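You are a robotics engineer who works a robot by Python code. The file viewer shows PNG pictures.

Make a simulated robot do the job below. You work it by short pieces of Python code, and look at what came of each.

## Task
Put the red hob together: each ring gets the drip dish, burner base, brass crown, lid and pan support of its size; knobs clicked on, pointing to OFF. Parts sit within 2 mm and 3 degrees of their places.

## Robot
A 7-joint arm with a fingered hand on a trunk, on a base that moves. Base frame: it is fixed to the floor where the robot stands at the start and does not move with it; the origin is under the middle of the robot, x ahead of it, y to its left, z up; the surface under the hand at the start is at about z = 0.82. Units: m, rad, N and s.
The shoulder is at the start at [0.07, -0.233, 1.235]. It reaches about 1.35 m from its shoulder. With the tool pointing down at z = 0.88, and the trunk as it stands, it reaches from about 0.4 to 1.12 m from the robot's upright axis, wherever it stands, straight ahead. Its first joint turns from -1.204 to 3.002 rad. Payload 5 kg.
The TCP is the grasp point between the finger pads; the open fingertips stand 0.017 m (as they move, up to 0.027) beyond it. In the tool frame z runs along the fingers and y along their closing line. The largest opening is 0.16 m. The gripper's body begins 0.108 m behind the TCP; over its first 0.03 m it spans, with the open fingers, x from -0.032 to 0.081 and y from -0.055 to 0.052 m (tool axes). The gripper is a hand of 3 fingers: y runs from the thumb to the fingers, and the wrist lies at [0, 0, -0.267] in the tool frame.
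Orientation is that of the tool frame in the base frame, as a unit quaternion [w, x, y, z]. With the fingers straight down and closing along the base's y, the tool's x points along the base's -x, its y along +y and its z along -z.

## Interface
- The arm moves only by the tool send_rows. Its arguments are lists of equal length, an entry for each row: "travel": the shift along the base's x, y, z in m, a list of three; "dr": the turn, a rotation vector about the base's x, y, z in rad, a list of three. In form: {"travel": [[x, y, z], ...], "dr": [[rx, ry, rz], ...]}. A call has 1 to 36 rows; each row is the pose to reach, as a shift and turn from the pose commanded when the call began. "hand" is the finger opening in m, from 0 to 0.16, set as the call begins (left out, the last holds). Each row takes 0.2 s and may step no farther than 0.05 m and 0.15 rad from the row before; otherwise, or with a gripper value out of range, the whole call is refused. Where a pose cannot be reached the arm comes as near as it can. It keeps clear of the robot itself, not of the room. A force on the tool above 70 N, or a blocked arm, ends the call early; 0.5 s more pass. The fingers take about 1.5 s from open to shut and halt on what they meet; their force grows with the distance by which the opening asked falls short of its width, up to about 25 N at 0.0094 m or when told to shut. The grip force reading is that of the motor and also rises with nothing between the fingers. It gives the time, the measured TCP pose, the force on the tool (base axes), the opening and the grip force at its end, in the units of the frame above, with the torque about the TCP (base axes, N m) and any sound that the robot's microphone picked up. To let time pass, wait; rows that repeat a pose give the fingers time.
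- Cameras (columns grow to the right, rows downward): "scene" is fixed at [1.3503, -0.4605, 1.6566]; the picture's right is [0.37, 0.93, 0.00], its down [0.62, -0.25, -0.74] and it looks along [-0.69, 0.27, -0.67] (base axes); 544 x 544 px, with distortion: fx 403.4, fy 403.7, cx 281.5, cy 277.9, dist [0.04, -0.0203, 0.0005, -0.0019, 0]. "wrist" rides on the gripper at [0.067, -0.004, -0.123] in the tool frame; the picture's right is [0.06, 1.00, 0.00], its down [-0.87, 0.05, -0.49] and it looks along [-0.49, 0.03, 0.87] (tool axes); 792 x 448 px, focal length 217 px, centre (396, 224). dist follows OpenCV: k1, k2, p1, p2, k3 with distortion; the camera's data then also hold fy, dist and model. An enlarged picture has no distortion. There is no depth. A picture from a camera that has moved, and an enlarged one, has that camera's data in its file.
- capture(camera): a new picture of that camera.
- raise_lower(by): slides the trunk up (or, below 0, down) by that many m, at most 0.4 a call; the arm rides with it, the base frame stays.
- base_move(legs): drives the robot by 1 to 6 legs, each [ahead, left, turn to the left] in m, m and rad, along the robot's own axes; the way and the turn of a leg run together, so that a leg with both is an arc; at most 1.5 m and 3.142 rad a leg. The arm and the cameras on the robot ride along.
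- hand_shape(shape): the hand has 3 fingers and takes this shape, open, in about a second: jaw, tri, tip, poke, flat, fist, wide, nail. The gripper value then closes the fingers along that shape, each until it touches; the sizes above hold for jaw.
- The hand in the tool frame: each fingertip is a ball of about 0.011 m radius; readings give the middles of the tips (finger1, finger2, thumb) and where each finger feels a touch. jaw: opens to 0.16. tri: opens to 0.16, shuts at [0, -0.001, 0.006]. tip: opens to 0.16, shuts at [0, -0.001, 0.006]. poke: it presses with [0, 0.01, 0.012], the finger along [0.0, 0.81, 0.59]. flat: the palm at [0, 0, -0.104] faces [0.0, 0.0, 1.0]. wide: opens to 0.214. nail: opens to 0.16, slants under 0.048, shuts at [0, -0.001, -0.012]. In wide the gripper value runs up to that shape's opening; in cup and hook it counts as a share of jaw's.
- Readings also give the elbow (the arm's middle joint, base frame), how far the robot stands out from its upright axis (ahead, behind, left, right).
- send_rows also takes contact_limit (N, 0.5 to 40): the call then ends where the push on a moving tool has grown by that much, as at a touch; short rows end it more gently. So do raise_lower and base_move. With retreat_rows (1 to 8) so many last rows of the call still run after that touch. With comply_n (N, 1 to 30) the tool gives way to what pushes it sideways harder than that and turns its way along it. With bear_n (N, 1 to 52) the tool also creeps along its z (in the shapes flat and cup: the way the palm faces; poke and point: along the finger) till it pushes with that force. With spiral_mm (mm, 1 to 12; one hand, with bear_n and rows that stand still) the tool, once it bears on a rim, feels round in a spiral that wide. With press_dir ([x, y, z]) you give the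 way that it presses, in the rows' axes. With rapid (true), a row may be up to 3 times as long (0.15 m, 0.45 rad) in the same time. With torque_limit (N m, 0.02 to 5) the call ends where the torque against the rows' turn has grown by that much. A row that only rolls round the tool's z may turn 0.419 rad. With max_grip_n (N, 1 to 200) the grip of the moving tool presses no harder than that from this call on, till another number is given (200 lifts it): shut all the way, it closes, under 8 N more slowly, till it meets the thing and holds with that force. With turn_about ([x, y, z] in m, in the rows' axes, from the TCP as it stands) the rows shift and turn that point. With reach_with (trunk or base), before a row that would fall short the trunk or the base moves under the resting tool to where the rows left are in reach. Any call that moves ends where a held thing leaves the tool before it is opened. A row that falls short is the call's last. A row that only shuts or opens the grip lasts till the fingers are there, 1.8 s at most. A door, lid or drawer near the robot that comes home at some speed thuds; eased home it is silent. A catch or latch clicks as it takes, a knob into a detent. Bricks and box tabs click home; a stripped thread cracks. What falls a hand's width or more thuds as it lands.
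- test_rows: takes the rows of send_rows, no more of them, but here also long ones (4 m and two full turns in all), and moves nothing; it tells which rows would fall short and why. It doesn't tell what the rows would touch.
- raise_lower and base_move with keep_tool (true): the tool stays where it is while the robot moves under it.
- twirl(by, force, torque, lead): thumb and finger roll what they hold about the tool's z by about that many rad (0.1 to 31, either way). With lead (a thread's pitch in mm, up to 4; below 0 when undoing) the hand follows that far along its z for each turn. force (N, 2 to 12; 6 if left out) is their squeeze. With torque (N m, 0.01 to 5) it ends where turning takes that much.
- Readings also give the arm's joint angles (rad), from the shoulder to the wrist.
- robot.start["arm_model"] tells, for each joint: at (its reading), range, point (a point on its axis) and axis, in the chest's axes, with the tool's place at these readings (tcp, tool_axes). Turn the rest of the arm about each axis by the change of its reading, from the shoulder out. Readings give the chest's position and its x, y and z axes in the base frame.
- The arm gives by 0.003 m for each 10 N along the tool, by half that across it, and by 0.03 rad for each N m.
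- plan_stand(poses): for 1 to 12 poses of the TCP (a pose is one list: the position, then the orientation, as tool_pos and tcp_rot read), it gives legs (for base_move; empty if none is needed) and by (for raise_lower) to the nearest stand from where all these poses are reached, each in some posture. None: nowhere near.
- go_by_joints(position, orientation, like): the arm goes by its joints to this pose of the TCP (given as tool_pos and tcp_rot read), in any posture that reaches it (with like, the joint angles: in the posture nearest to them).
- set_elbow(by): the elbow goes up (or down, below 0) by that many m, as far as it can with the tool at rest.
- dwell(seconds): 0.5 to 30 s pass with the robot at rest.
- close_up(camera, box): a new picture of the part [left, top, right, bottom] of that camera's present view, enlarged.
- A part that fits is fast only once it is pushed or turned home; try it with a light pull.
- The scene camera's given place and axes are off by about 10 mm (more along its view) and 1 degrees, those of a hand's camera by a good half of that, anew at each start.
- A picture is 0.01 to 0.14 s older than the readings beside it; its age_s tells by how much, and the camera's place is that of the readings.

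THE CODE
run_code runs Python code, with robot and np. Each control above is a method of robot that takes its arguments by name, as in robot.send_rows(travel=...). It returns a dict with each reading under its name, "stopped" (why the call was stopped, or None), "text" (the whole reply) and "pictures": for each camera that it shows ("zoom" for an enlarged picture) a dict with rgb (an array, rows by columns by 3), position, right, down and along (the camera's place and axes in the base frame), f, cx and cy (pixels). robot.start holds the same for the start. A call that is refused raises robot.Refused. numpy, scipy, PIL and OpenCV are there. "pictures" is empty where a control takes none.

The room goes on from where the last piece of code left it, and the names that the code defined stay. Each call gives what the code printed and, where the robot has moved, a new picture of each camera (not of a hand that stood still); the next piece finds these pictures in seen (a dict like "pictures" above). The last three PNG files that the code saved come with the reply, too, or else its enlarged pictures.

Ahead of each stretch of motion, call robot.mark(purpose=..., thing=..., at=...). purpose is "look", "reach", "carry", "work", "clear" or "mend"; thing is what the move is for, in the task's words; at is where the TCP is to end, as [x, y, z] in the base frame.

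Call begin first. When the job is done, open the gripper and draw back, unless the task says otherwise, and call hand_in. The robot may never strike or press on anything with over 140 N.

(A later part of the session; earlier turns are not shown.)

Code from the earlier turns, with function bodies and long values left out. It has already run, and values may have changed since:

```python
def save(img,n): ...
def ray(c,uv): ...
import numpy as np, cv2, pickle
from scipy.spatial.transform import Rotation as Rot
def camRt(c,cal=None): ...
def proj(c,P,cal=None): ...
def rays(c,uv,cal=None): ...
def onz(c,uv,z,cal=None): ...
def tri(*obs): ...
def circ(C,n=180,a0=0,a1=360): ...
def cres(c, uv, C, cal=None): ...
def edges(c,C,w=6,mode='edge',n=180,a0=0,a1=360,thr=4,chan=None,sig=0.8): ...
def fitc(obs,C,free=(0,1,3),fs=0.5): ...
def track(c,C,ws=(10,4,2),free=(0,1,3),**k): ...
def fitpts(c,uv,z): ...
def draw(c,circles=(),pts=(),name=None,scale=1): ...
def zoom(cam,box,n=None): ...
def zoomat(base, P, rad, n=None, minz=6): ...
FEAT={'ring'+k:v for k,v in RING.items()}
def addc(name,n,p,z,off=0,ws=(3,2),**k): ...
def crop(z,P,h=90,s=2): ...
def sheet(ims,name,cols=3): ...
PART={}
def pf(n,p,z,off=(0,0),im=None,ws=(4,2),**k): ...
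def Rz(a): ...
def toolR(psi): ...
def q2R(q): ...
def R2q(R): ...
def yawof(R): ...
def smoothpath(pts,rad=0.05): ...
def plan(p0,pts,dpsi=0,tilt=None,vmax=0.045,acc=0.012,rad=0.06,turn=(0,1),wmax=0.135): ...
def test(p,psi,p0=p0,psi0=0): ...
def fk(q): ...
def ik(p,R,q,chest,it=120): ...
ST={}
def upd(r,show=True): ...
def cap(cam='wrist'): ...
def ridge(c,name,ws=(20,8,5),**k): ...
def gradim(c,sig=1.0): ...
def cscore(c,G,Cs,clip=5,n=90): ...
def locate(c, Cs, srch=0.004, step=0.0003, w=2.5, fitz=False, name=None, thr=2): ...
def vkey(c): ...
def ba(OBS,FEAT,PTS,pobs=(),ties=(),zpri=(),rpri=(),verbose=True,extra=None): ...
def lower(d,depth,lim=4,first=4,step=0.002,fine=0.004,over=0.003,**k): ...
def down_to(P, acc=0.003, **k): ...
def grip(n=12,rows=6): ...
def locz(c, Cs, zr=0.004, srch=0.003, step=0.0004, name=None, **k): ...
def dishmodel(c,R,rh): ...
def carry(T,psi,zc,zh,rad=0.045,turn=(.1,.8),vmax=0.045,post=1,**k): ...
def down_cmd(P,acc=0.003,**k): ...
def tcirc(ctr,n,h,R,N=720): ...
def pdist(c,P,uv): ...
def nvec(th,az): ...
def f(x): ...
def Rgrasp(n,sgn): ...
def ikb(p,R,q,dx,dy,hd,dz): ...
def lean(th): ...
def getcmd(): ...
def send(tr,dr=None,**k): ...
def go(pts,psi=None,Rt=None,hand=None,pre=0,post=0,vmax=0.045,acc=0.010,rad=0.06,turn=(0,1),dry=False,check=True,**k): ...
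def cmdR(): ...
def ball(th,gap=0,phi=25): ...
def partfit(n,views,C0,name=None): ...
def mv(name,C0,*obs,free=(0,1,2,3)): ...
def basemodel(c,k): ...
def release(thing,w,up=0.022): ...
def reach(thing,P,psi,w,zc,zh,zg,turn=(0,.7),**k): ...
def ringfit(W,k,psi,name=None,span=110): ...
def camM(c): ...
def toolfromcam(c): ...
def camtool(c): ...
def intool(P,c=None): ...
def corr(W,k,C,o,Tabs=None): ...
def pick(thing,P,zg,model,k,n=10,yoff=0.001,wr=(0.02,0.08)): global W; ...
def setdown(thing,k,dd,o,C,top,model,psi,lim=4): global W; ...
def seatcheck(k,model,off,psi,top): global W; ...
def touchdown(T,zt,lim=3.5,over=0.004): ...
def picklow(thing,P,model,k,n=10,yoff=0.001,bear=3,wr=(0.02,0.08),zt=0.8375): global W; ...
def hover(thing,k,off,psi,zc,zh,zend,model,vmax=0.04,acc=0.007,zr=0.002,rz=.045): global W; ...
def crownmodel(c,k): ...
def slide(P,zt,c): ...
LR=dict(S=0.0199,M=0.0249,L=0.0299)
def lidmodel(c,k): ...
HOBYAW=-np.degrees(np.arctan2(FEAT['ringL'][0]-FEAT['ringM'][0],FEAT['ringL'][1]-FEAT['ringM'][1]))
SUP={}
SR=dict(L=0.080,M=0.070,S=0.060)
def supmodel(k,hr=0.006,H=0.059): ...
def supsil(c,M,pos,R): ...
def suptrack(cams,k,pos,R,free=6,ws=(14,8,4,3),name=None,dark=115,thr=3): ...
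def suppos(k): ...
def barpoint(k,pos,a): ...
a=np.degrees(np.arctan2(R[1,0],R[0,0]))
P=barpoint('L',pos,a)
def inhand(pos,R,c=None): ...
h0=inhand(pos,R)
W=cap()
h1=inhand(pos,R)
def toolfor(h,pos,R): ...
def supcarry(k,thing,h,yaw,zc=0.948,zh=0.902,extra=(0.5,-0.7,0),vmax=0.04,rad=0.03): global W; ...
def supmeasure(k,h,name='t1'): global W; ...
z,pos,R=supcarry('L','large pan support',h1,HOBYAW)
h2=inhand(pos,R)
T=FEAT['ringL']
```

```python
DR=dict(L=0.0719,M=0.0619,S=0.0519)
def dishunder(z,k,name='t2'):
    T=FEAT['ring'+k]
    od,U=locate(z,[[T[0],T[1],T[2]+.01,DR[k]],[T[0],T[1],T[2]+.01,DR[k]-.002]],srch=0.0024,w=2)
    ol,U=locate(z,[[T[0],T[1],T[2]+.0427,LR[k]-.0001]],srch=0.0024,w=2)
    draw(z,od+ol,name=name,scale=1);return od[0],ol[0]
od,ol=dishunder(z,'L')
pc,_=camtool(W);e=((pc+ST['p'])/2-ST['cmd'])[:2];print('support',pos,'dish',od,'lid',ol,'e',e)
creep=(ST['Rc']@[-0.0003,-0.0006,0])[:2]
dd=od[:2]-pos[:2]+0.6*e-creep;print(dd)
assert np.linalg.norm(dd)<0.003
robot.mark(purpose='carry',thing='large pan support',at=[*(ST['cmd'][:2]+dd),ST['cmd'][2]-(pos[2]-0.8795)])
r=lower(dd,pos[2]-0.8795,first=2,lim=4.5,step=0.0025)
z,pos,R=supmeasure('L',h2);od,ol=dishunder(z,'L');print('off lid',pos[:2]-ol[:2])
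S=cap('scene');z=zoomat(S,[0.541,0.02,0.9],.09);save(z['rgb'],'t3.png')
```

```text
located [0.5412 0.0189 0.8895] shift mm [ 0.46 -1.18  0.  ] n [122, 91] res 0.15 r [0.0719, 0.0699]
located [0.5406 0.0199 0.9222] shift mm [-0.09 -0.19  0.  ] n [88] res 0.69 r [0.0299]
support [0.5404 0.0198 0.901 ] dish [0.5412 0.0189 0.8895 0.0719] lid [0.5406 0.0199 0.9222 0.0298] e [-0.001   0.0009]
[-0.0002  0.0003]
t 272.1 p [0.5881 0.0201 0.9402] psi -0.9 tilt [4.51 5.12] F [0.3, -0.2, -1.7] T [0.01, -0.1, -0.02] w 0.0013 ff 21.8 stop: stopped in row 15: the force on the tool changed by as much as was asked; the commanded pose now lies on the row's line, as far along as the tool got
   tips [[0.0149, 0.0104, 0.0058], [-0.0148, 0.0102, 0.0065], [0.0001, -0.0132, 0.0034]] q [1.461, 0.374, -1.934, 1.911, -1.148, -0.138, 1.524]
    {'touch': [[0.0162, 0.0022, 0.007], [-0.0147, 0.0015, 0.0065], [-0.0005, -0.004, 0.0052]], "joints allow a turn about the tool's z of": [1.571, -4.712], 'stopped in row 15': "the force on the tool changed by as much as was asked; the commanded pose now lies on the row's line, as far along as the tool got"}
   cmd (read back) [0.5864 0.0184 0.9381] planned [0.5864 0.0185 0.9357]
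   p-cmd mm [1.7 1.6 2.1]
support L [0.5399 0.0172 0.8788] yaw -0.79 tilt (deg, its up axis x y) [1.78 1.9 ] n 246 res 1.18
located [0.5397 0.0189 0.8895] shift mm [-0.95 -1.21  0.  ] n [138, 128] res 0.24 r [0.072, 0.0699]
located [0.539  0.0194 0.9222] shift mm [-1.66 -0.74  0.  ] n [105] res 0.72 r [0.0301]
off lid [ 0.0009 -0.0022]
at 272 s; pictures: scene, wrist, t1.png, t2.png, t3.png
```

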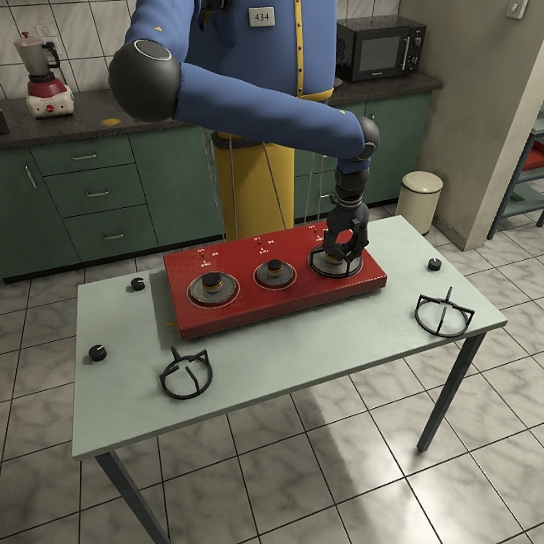

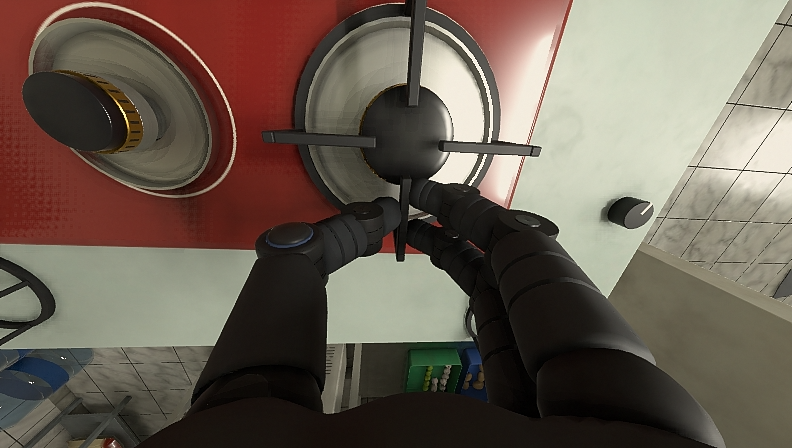

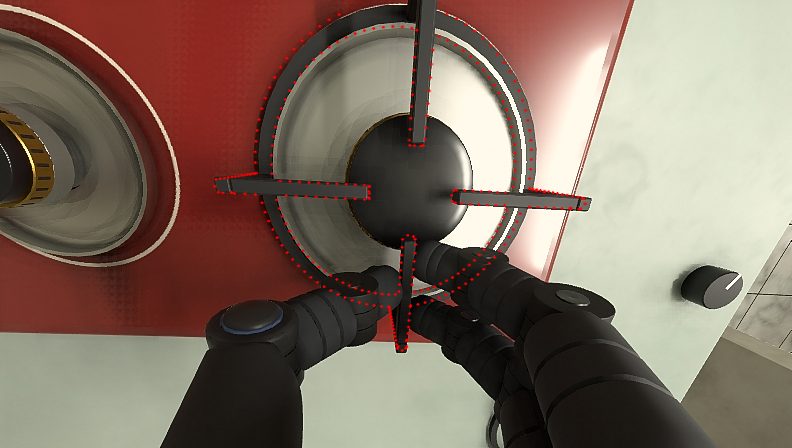

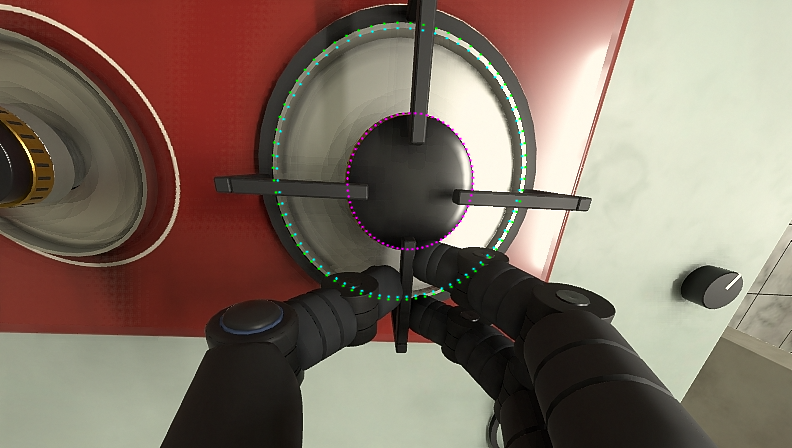

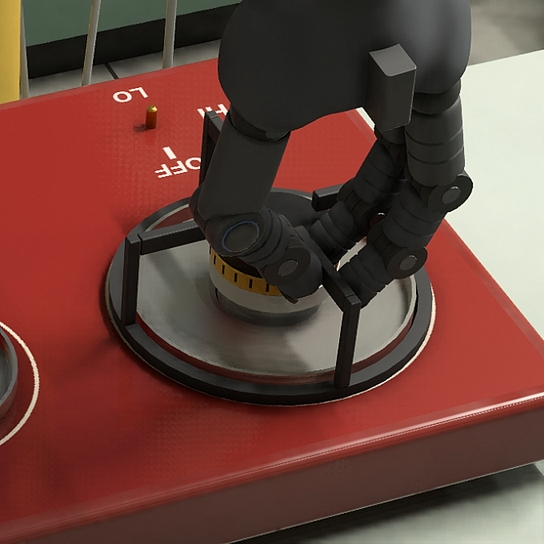

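```python
def supcentre(k,name='t1'):
    global W
    W=cap();T=FEAT['ring'+k];z=zoomat(W,T[:3]+[0,0,.01],SR[k]+.008)
    os_,U=locate(z,[[T[0],T[1],T[2]+.006,SR[k]-.0002]],srch=0.003,w=2.5)
    od,U=locate(z,[[T[0],T[1],T[2]+.01,DR[k]],[T[0],T[1],T[2]+.01,DR[k]-.002]],srch=0.003,w=2)
    ol,U=locate(z,[[T[0],T[1],T[2]+.0427,LR[k]-.0001]],srch=0.003,w=2.5,fitz=True)
    draw(z,os_+od+ol,name=name);print('support-lid',os_[0][:2]-ol[0][:2],'dish-lid',od[0][:2]-ol[0][:2]);return os_[0][:2]-ol[0][:2]
supcentre('L')
z2=zoomat(W,FEAT['ringS'],.075);uv,C=ridge(z2,'ringS',ws=(12,7,4));C2,res=fitc([(z2,uv)],C,(0,1,2));print('ring S seen',C2,'-> shift of this view',C2[:3]-FEAT['ringS'][:3])
```

```text
located [0.5401 0.0185 0.8855] shift mm [-0.55 -1.58  0.  ] n [120] res 0.83 r [0.0804]
located [0.5397 0.0189 0.8895] shift mm [-0.96 -1.22  0.  ] n [135, 128] res 0.27 r [0.072, 0.0699]
located [0.5391 0.0186 0.9246] shift mm [-1.59 -1.48  2.4 ] n [143] res 0.33 r [0.0298]
support-lid [ 0.001  -0.0001] dish-lid [0.0006 0.0003]
ring S seen [ 0.5324 -0.1705  0.8789  0.0613] -> shift of this view [-0.0012 -0.0004 -0.0005]
at 272 s; pictures: t1.png
```

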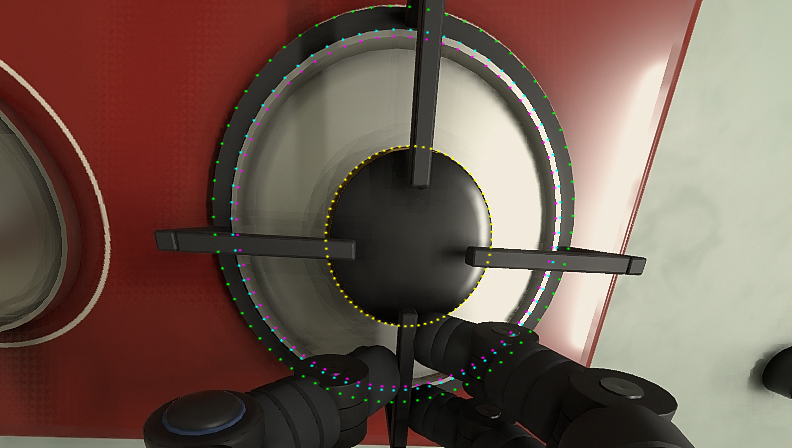

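```python
def scenecheck(k,name='t1'):
    S=cap('scene');T=FEAT['ring'+k];z=zoomat(S,T[:3]+[0,0,.01],SR[k]+.01)
    a=np.degrees(np.arctan2(S['position'][1]-T[1],S['position'][0]-T[0]))
    o,U=locate(z,[[T[0],T[1],T[2],SR[k],a-85,a+85],[T[0],T[1],T[2]+.006,SR[k]-.0002,a-85,a+85],[T[0],T[1],T[2]+.006,SR[k],a+95,a+265]],srch=0.0024,w=1.5)
    draw(z,[],U,name=name,scale=2);return z
z=scenecheck('L')
```

```text
located [0.5416 0.0196 0.8795] shift mm [ 0.91 -0.53  0.  ] n [180, 168, 54] res 0.21 r [0.0805, 0.0801, 0.0808]
at 272 s; pictures: t1.png
```

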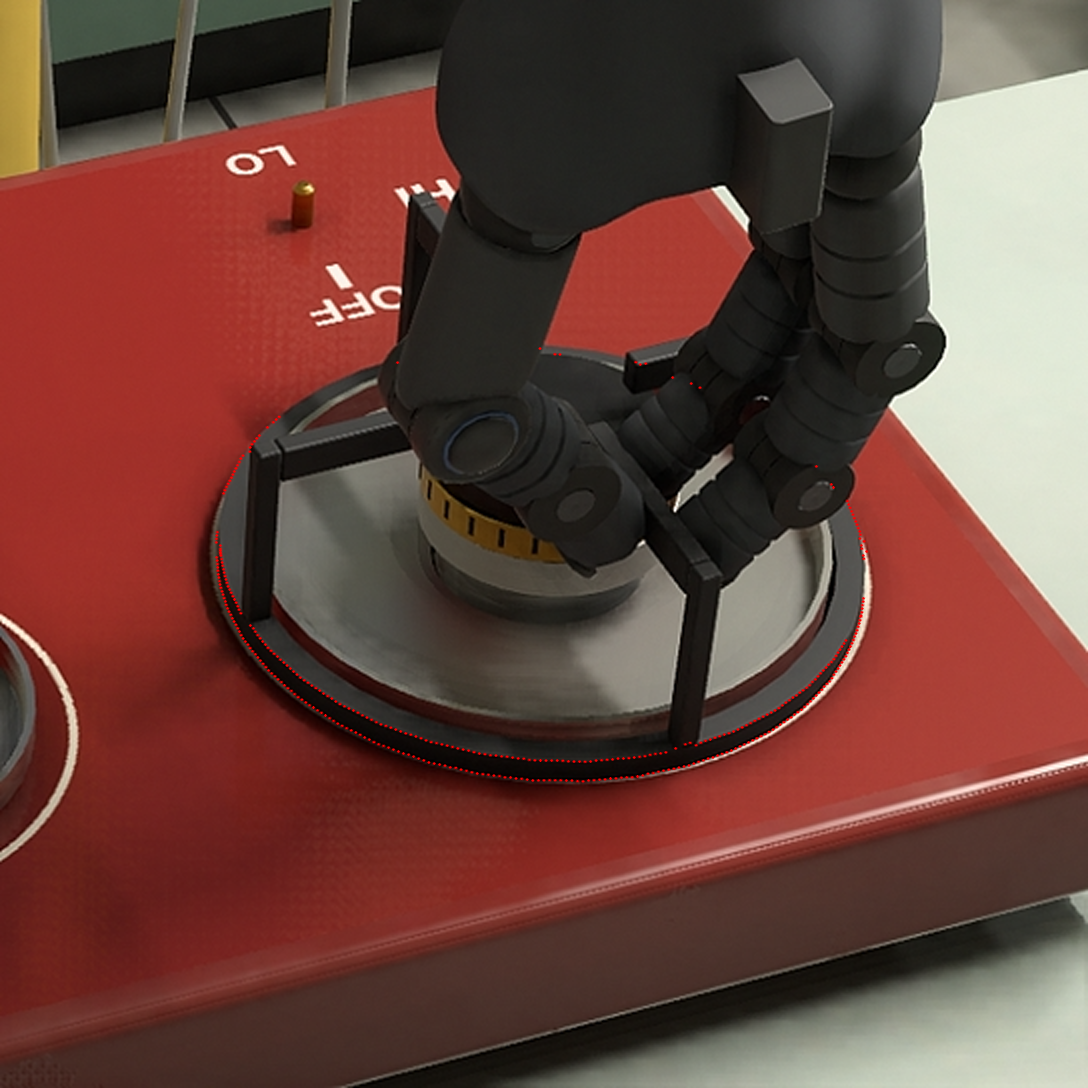

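```python
robot.mark(purpose='carry',thing='large pan support',at=(ST['cmd']+[-0.0007,0.0005,-0.0005]).tolist())
r=send([[-0.0004,0.0003,-0.0003],[-0.0007,0.0005,-0.0005]],contact_limit=6)
r=release('large pan support',0.030,up=0.026)
pos,R=suppos('M');a=SUP['M']['a'];P=barpoint('M',pos,a)
r=reach('medium pan support',P,a,0.030,0.975,0.906,0.880)
W=cap();z=zoomat(W,pos+[0,0,.02],.1,'w28');W28=W
pos,R=suptrack([z],'M',pos,R,name='t2')
p,Rt=camtool(W);a=np.degrees(np.arctan2(R[1,0],R[0,0]));print('bar point in tool',Rt.T@(barpoint('M',pos,a)-p),'yaw diff',a-yawof(Rt))
z=scenecheck('L')
```

```text
t 273.6 p [0.5865 0.0206 0.9387] psi -0.9 tilt [4.63 5.12] F [0.3, 1.1, -0.5] T [0.04, -0.03, -0.04] w 0.0013 ff 21.8 stop: None
   tips [[0.0149, 0.0104, 0.0058], [-0.0148, 0.0102, 0.0065], [0.0001, -0.0132, 0.0034]] q [1.459, 0.372, -1.934, 1.911, -1.148, -0.14, 1.524]
    {'touch': [[0.0163, 0.0018, 0.008], [-0.015, 0.0019, 0.0059], [0.0002, -0.004, 0.0049]], "joints allow a turn about the tool's z of": [1.571, -4.712]}
   p-cmd mm [0.8 1.6 1.1]
t 275.8 p [0.5859 0.0186 0.9635] psi -1.0 tilt [4.4  5.01] F [-0.2, 0.2, 0.0] T [0.02, -0.03, -0.06] w 0.0313 ff 0.1 stop: None
   tips [[0.0144, 0.0256, 0.0067], [-0.015, 0.0256, 0.0069], [-0.0007, -0.0273, 0.005]] q [1.485, 0.38, -1.911, 1.941, -1.176, -0.124, 1.548]
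    {"joints allow a turn about the tool's z of": [1.396, -4.712]}
   p-cmd mm [ 0.2 -0.4 -0.1]
t 279.8 p [0.8408 0.243  0.9068] psi 42.2 tilt [0.36 0.02] F [0.3, -0.5, -0.6] T [-0.02, -0.03, 0.04] w 0.0313 ff 0.2 stop: None
   tips [[0.0144, 0.0256, 0.0067], [-0.015, 0.0256, 0.0069], [-0.0007, -0.0273, 0.005]] q [1.47, -0.223, -2.087, 0.904, -1.107, 0.211, 0.469]
    {"joints allow a turn about the tool's z of": [2.793, -3.84]}
   p-cmd mm [ 1.1 -0.9  0.8]
support M [0.8074 0.2149 0.8198] yaw 42.27 tilt (deg, its up axis x y) [ 0.01 -0.27] n 333 res 0.36
bar point in tool [0.0013 0.0011 0.0261] yaw diff 0.12480687493348341
located [0.5416 0.0195 0.8795] shift mm [ 0.9  -0.59  0.  ] n [180, 164, 143] res 0.13 r [0.0805, 0.0801, 0.0804]
at 280 s; pictures: scene, wrist, t2.png, t1.png
```

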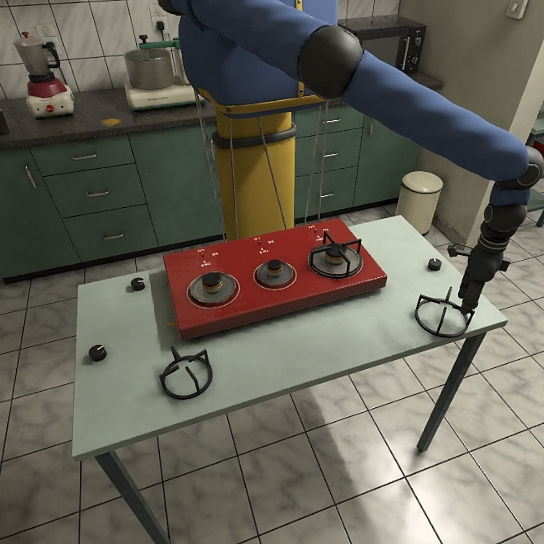

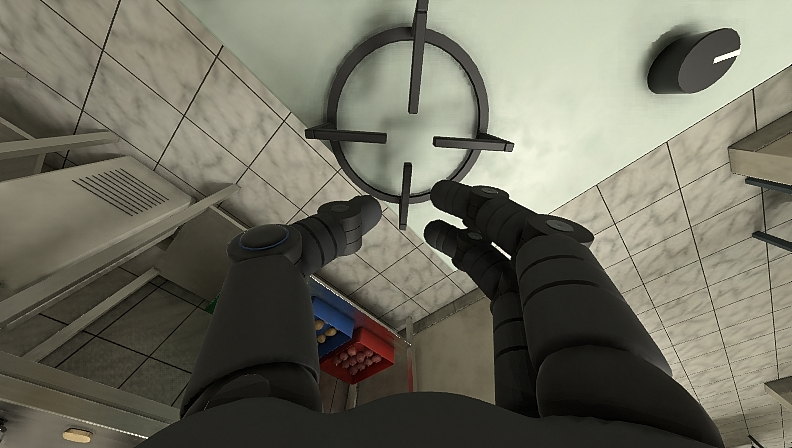

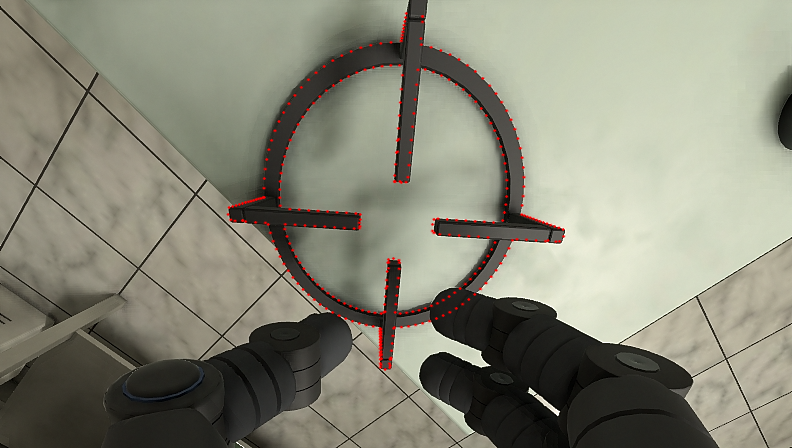

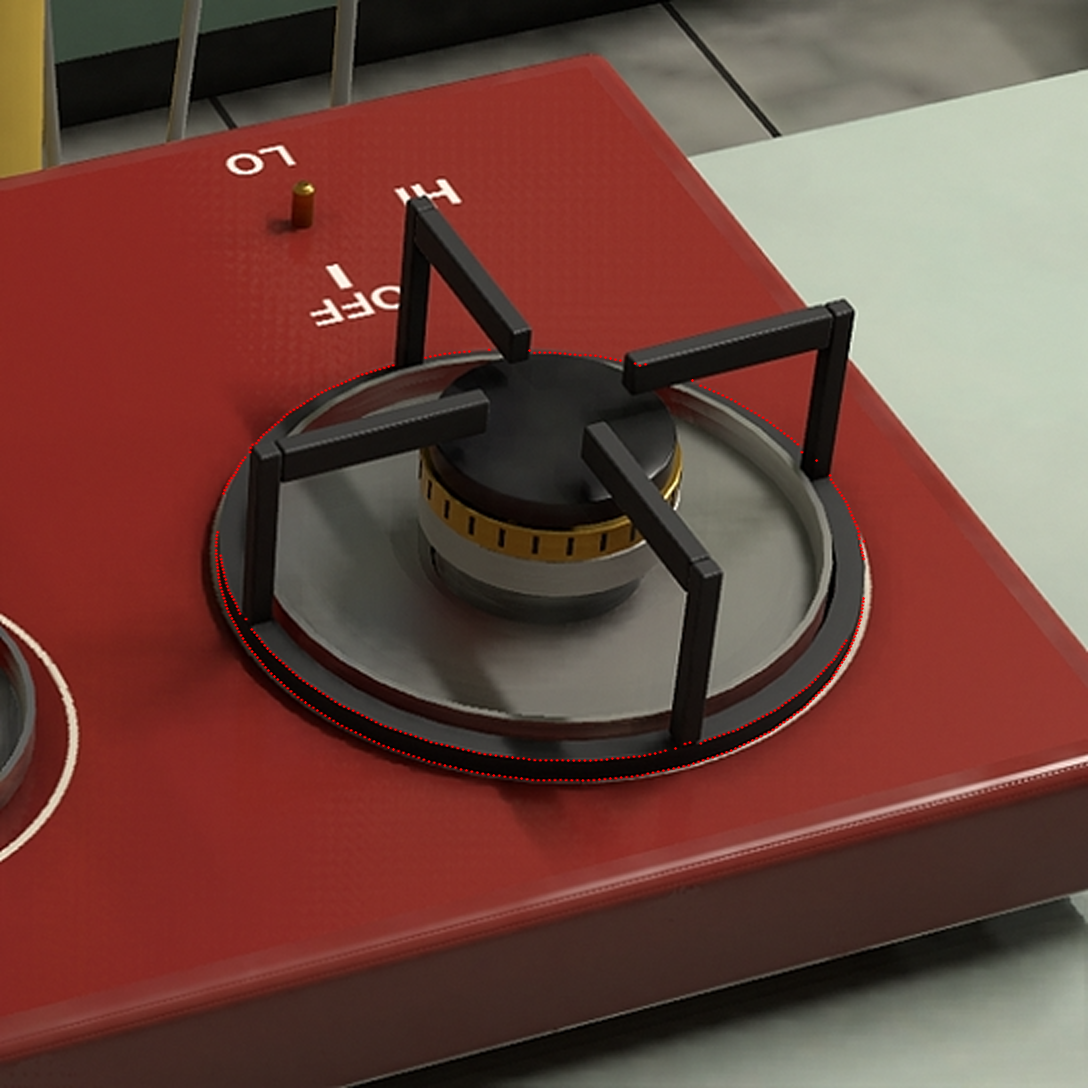

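```python
zoomat(W,PART['k3'][:3],.04,'w28k3')
def suppick(k,thing,pos,R,dest):
    global W
    a=np.degrees(np.arctan2(R[1,0],R[0,0]))
    P=barpoint(k,pos,a);P[:2]=(P[:2]+barpoint(k,suppos(k)[0],a)[:2])/2;P[2]=0.8800
    robot.mark(purpose='reach',thing=thing,at=P.tolist())
    down_cmd(P,acc=0.004);r=grip(24,6)
    assert all(t is not None for t in r['touch']) and r['finger_force']>15
    robot.mark(purpose='carry',thing=thing,at=dest)
    send([[0,0,z] for z in (0.001,0.003,0.007,0.012,0.017,0.021,0.023)])
    W=cap();z=zoomat(W,pos+[0,0,.04],SR[k]+.03)
    pos,R=suptrack([z],k,pos+[0,0,.021],R,name='t2',ws=(25,14,8,4,3));return pos,R,inhand(pos,R)
pos,R,h1=suppick('M','medium pan support',pos,R,[0.569,-0.352,0.94]);print(h1[0])
```

```text
t 281.1 p [0.839  0.2437 0.88  ] psi 42.6 tilt [0.11 0.04] F [0.0, -0.5, -0.1] T [0.0, 0.0, 0.0] w 0.0313 ff 0.1 stop: None
   tips [[0.0144, 0.0256, 0.0067], [-0.015, 0.0256, 0.0069], [-0.0007, -0.0273, 0.005]] q [1.442, -0.239, -2.126, 0.867, -1.075, 0.223, 0.457]
    {"joints allow a turn about the tool's z of": [2.967, -3.84]}
   p-cmd mm [-0.1  0.2  0. ]
t 283.7 p [0.8393 0.2436 0.8801] psi 42.6 tilt [ 0.26 -0.02] F [0.1, -0.5, -0.1] T [0.05, -0.04, 0.04] w 0.0016 ff 23.7 stop: None
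   tips [[0.0154, 0.0099, 0.006], [-0.015, 0.0092, 0.0053], [-0.0003, -0.0127, 0.0046]] q [1.442, -0.237, -2.126, 0.871, -1.072, 0.222, 0.459]
    {'mean force': [-0.27, -0.01, -0.07], 'touch': [[0.0151, 0.0019, 0.0058], [-0.0149, 0.0025, 0.0057], [-0.0004, -0.0039, 0.0041]], "joints allow a turn about the tool's z of": [2.967, -3.84]}
   p-cmd mm [0.2 0.1 0.1]
t 285.6 p [0.8401 0.2435 0.9024] psi 42.6 tilt [ 0.34 -0.24] F [0.3, -0.4, -2.6] T [0.08, -0.04, 0.01] w 0.0016 ff 24.2 stop: None
   tips [[0.0154, 0.0099, 0.006], [-0.015, 0.0092, 0.0053], [-0.0003, -0.0127, 0.0046]] q [1.471, -0.223, -2.103, 0.909, -1.091, 0.216, 0.471]
    {'touch': [[0.0154, 0.0035, 0.0053], [-0.0155, 0.0018, 0.006], [0.0005, -0.0042, 0.0055]], "joints allow a turn about the tool's z of": [2.967, -3.84]}
   p-cmd mm [ 1.   0.  -0.6]
support M [0.8112 0.214  0.8416] yaw 40.60 tilt (deg, its up axis x y) [-2.09 -0.16] n 281 res 0.27
[ 0.0406 -0.001   0.0614]
at 286 s; pictures: scene, wrist, t2.png
```

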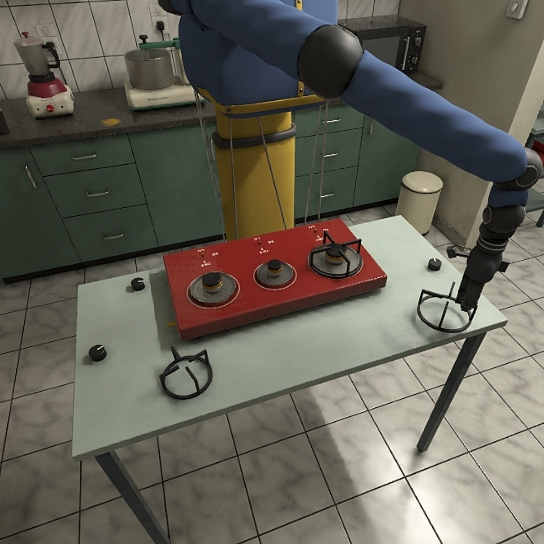

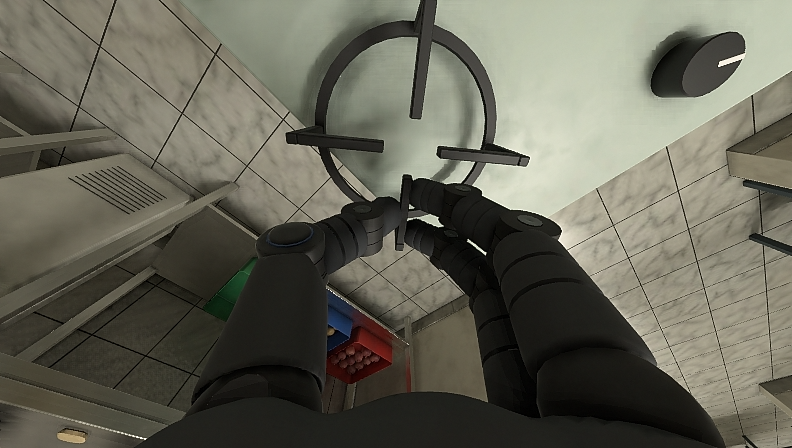

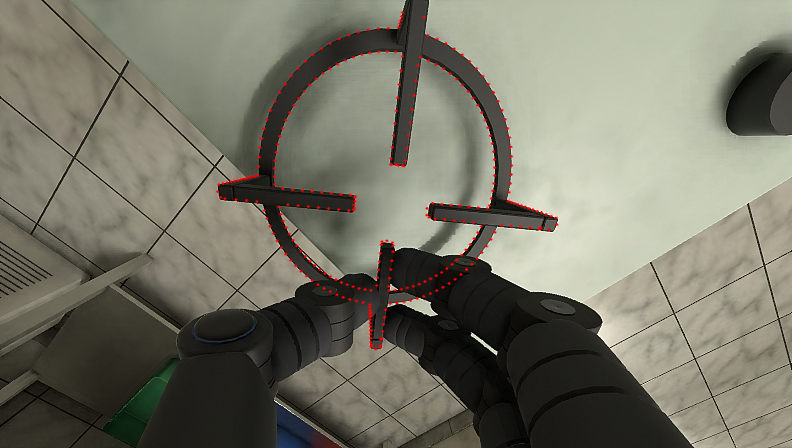

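```python
z,pos,R=supcarry('M','medium pan support',h1,HOBYAW,zc=0.962,extra=(0.4,-0.6,0))
h2=inhand(pos,R);print(h2[0],np.degrees(Rot.from_matrix(h2[1]@h1[1].T).as_rotvec()))
od,ol=dishunder(z,'M')
pc,_=camtool(W);e=((pc+ST['p'])/2-ST['cmd'])[:2];print('support',pos,'dish',od,'lid',ol,'e',e)
```

```text
t 291.9 p [ 0.5698 -0.3513  0.9614] psi 0.1 tilt [1.72 1.95] F [-0.4, -0.3, -2.4] T [-0.02, -0.09, 0.03] w 0.0016 ff 23.4 stop: None
   tips [[0.0146, 0.0115, 0.0062], [-0.015, 0.0092, 0.0053], [-0.0003, -0.0115, 0.004]] q [1.595, 1.016, -2.087, 2.091, -1.121, -0.188, 1.019]
    {'touch': [[0.0155, 0.0026, 0.0055], [-0.0152, 0.0003, 0.0053], [-0.0006, -0.0043, 0.0048]], "joints allow a turn about the tool's z of": [1.92, -4.014]}
   p-cmd mm [ 0.1  0.2 -0.5]
support M [ 0.53   -0.3525  0.8979] yaw -3.31 tilt (deg, its up axis x y) [-2.16  1.63] n 249 res 0.44
[ 0.0377 -0.0018  0.0637] [ 1.8021 -2.8032  1.4693]
located [ 0.5275 -0.3506  0.8894] shift mm [ 0.61 -0.11  0.  ] n [117, 115] res 0.15 r [0.0619, 0.0599]
located [ 0.5286 -0.3518  0.9221] shift mm [ 1.63 -1.33  0.  ] n [124] res 0.37 r [0.0248]
support [ 0.53   -0.3525  0.8979] dish [ 0.5275 -0.3506  0.8894  0.0619] lid [ 0.5286 -0.3518  0.9221  0.0248] e [ 0.0002 -0.0004]
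at 292 s; pictures: scene, wrist, t1.png, t2.png
```

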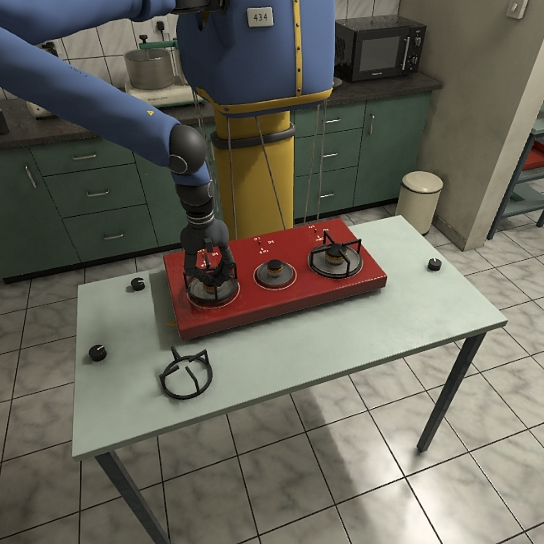

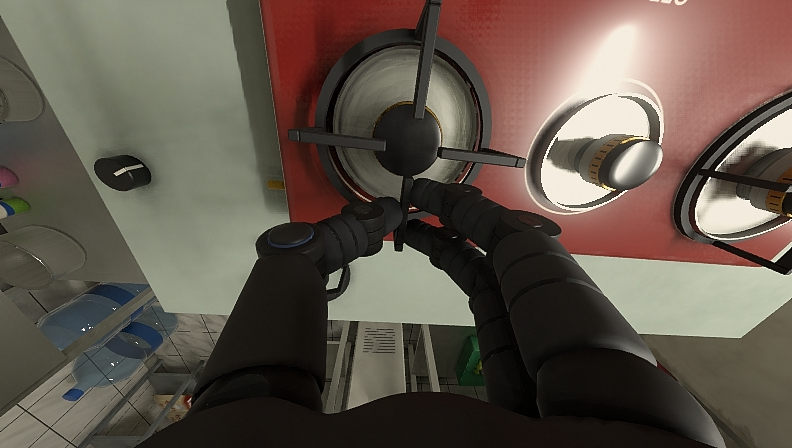

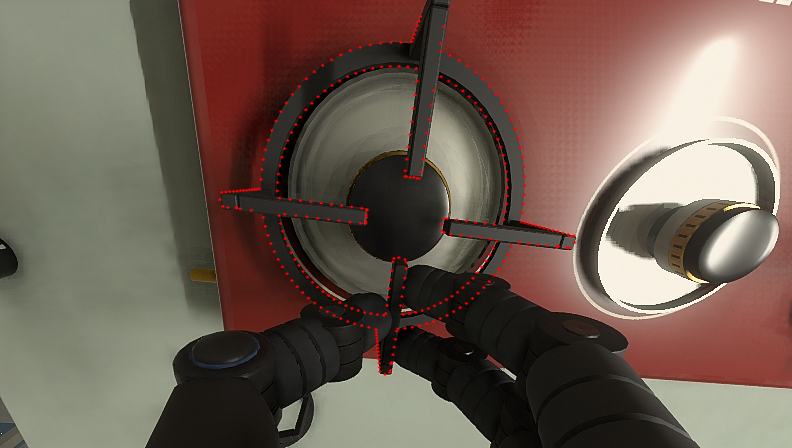

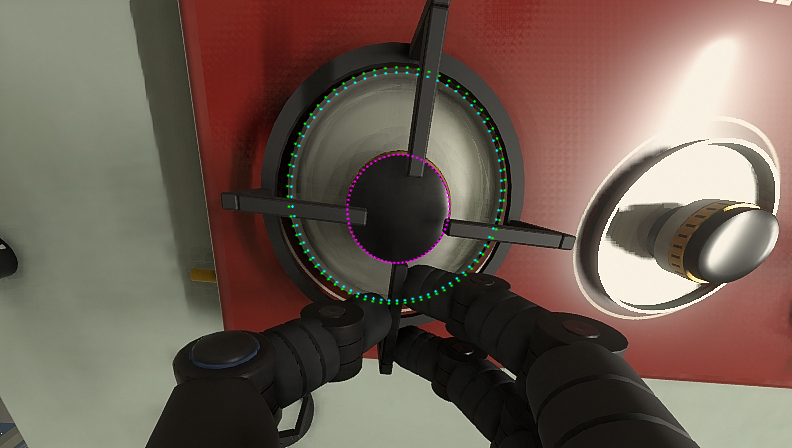

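```python
def suplower(k,thing,pos,R,target,e,extra=(0.2,-0.3,0),zt=0.8795,lim=4.5):
    pc,Rc_=camtool(W);h=inhand(pos,R);Rx=Rot.from_rotvec(np.radians(extra)).as_matrix()
    piv=np.array([0,0,0.006]);hp=(piv+Rx@(h[0]-piv),Rx@h[1])
    P,Rt=toolfor(hp,[target[0],target[1],pos[2]],Rz(HOBYAW));d=P-pc;d[:2]+=0.6*e;rv=Rot.from_matrix(Rt@Rc_.T).as_rotvec();depth=pos[2]-zt
    print('shift',d,'turn',np.degrees(rv),'depth',depth);assert np.linalg.norm(d)<0.007 and np.linalg.norm(rv)<0.1
    zs=[0,0.0005,0.0015,0.003]
    while zs[-1]<depth+0.004: zs.append(zs[-1]+(0.002 if zs[-1]<depth-0.004 else 0.001))
    fr=np.minimum(1,(np.arange(len(zs))+1)/3)
    robot.mark(purpose='carry',thing=thing,at=(ST['cmd']+d-[0,0,depth]).tolist())
    Rc0=ST['Rc'].copy();r=send(np.outer(fr,d)-np.outer(zs,[0,0,1]),np.outer(fr,rv),contact_limit=lim)
    ST['Rc']=Rot.from_rotvec(rv).as_matrix()@Rc0;ST['psi']+=(yawof(ST['Rc'])-ST['psi']+180)%360-180;return r
r=suplower('M','medium pan support',pos,R,0.7*od[:2]+0.3*ol[:2],e)
supcentre('M','t2');z=scenecheck('M')
```

```text
shift [ 0.0003  0.0004 -0.0016] turn [1.8056 2.481  1.2192] depth 0.018448976573235187
t 296.1 p [ 0.57   -0.3495  0.941 ] psi 1.0 tilt [3.4  4.39] F [-0.2, -0.2, -1.0] T [0.05, -0.1, 0.02] w 0.0016 ff 23.7 stop: stopped in row 18: the force on the tool changed by as much as was asked; the commanded pose now lies on the row's line, as far along as the tool got
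   tips [[0.0146, 0.0115, 0.0062], [-0.015, 0.0092, 0.0053], [-0.0005, -0.0127, 0.0041]] q [1.557, 1.007, -2.079, 2.037, -1.094, -0.141, 0.96]
    {'touch': [[0.0164, 0.0032, 0.0058], [-0.015, 0.0017, 0.0051], [-0.0013, -0.0035, 0.0051]], "joints allow a turn about the tool's z of": [2.094, -4.014], 'stopped in row 18': "the force on the tool changed by as much as was asked; the commanded pose now lies on the row's line, as far along as the tool got"}
   cmd (read back) [ 0.5696 -0.3514  0.9399] planned [ 0.57   -0.351   0.9374]
   p-cmd mm [0.1 1.6 1.1]
located [ 0.5288 -0.3476  0.8854] shift mm [1.82 2.87 0.  ] n [105] res 0.68 r [0.0703]
located [ 0.5279 -0.3484  0.8894] shift mm [0.94 2.07 0.  ] n [129, 121] res 0.65 r [0.0621, 0.06]
located [ 0.5281 -0.3502  0.9234] shift mm [1.19 0.22 1.28] n [123] res 0.63 r [0.0248]
support-lid [0.0006 0.0026] dish-lid [-0.0002  0.0019]
located [ 0.5277 -0.3489  0.8794] shift mm [0.74 1.6  0.  ] n [141, 166, 74] res 0.23 r [0.0705, 0.0702, 0.0705]
at 296 s; pictures: scene, wrist, t2.png, t1.png
```

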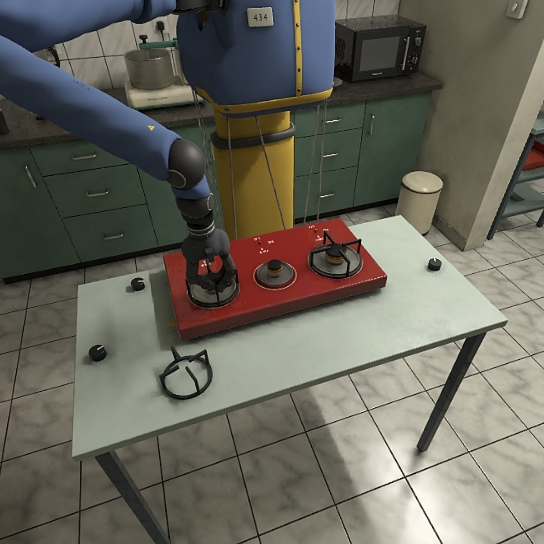

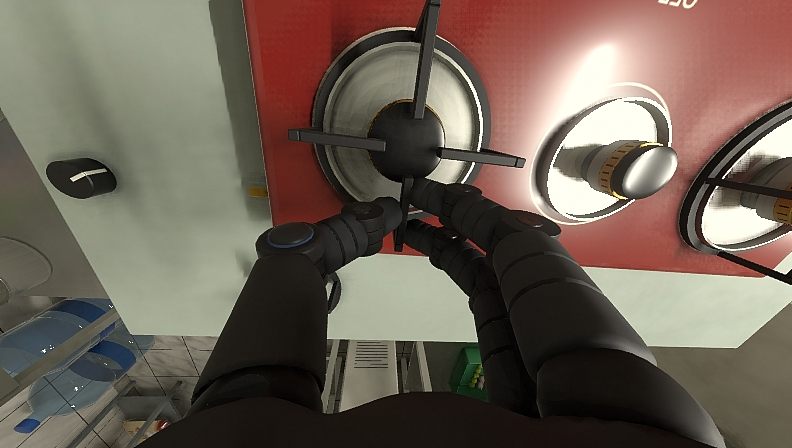

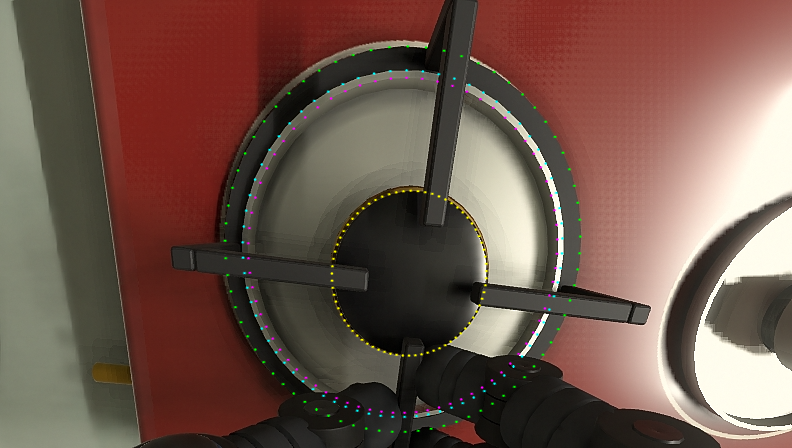

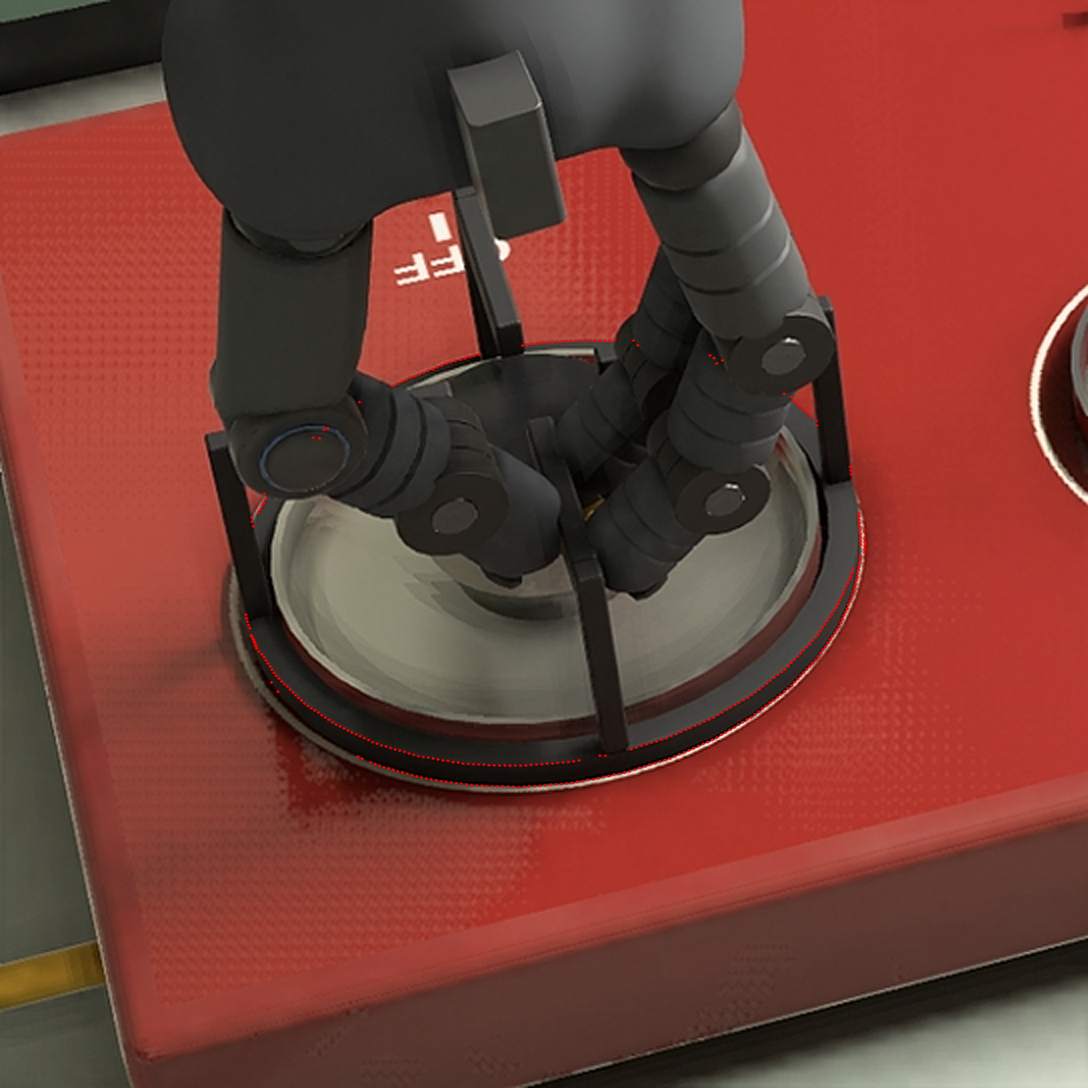

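```python
dx,dy=-0.0009,-0.0019
robot.mark(purpose='carry',thing='medium pan support',at=(ST['cmd']+[dx,dy,0]).tolist())
r=send([[dx*.3,dy*.3,0.0012],[dx*.7,dy*.7,0.002],[dx,dy,0.002],[dx,dy,0.0012],[dx,dy,0.0004],[dx,dy,-0.0004],[dx,dy,-0.001]],contact_limit=6)
supcentre('M','t2');z=scenecheck('M')
```

```text
t 298.0 p [ 0.5695 -0.3525  0.94  ] psi 1.0 tilt [3.4  4.39] F [0.0, 0.4, -1.8] T [0.04, -0.08, 0.01] w 0.0016 ff 23.8 stop: None
   tips [[0.0146, 0.0115, 0.0062], [-0.015, 0.0092, 0.0053], [-0.0005, -0.0127, 0.0041]] q [1.557, 1.011, -2.079, 2.035, -1.096, -0.14, 0.955]
    {'touch': [[0.0163, 0.0034, 0.0066], [-0.0149, 0.0012, 0.0053], [0.0001, -0.0046, 0.005]], "joints allow a turn about the tool's z of": [2.094, -4.014]}
   p-cmd mm [0.5 0.5 1.1]
located [ 0.5284 -0.3521  0.8854] shift mm [ 1.43 -1.63  0.  ] n [127] res 0.31 r [0.0701]
located [ 0.5273 -0.351   0.8894] shift mm [ 0.38 -0.56  0.  ] n [131, 127] res 0.19 r [0.062, 0.0599]
located [ 0.5272 -0.3518  0.9224] shift mm [ 0.28 -1.39  0.37] n [109] res 0.52 r [0.0248]
support-lid [ 0.0011 -0.0002] dish-lid [0.0001 0.0008]
located [ 0.5279 -0.3514  0.8794] shift mm [ 0.93 -0.99  0.  ] n [162, 157, 74] res 0.22 r [0.0705, 0.0701, 0.0705]
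at 298 s; pictures: scene, wrist, t2.png, t1.png
```

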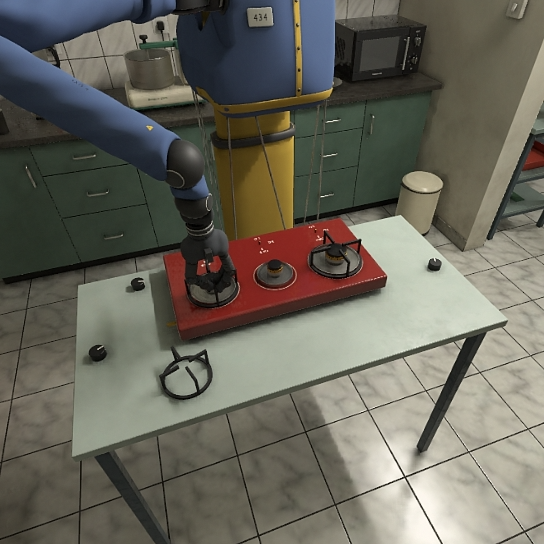

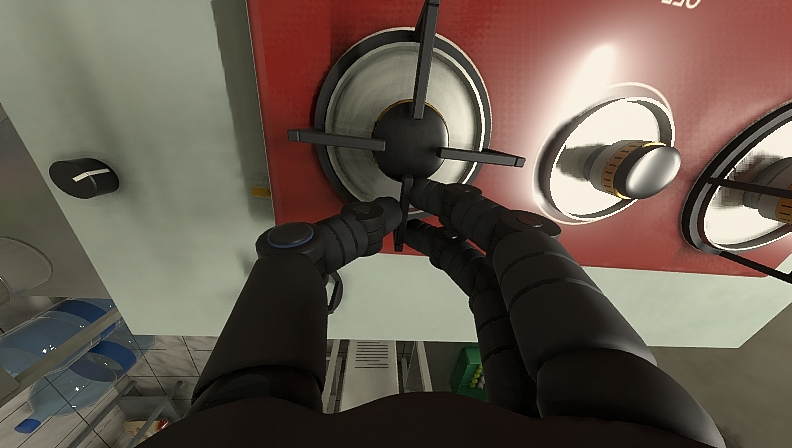

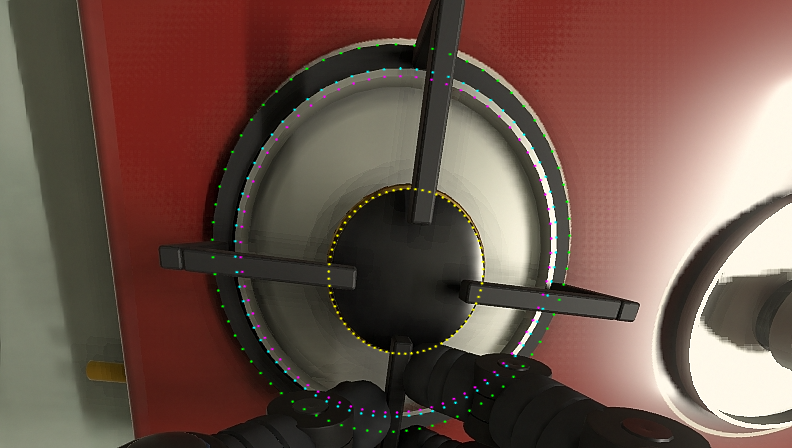

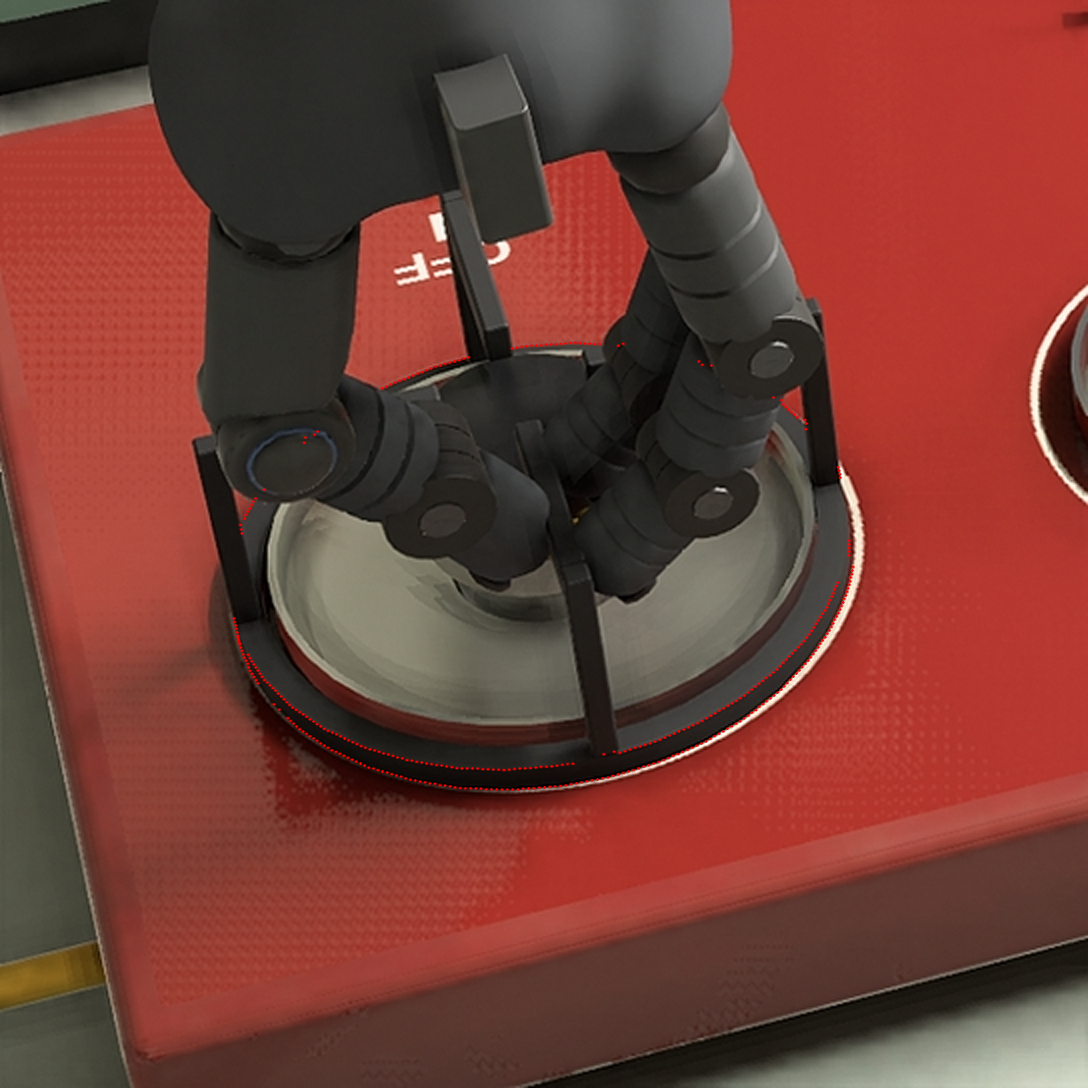

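```python
dx,dy=-0.0009,0.0008
robot.mark(purpose='carry',thing='medium pan support',at=(ST['cmd']+[dx,dy,-0.001]).tolist())
r=send([[dx*.6,dy*.6,0.0003],[dx,dy,0.0003],[dx,dy,-0.0004],[dx,dy,-0.001]],contact_limit=6)
z=scenecheck('M','t3')
```

```text
t 298.9 p [ 0.5695 -0.3519  0.9405] psi 1.2 tilt [3.28 4.5 ] F [0.5, -0.8, 0.6] T [0.0, -0.08, 0.01] w 0.0016 ff 24.0 stop: None
   tips [[0.0146, 0.0115, 0.0062], [-0.015, 0.0092, 0.0053], [-0.0005, -0.0127, 0.0041]] q [1.555, 1.011, -2.077, 2.037, -1.096, -0.141, 0.955]
    {'touch': [[0.0167, 0.0032, 0.0067], [-0.0157, 0.0011, 0.0052], [0.0011, -0.0038, 0.0041]], "joints allow a turn about the tool's z of": [2.094, -4.014]}
   p-cmd mm [1.4 0.3 2.6]
located [ 0.527  -0.351   0.8794] shift mm [ 0.07 -0.58  0.  ] n [180, 153, 77] res 0.36 r [0.0706, 0.07, 0.0706]
at 299 s; pictures: scene, wrist, t3.png
```

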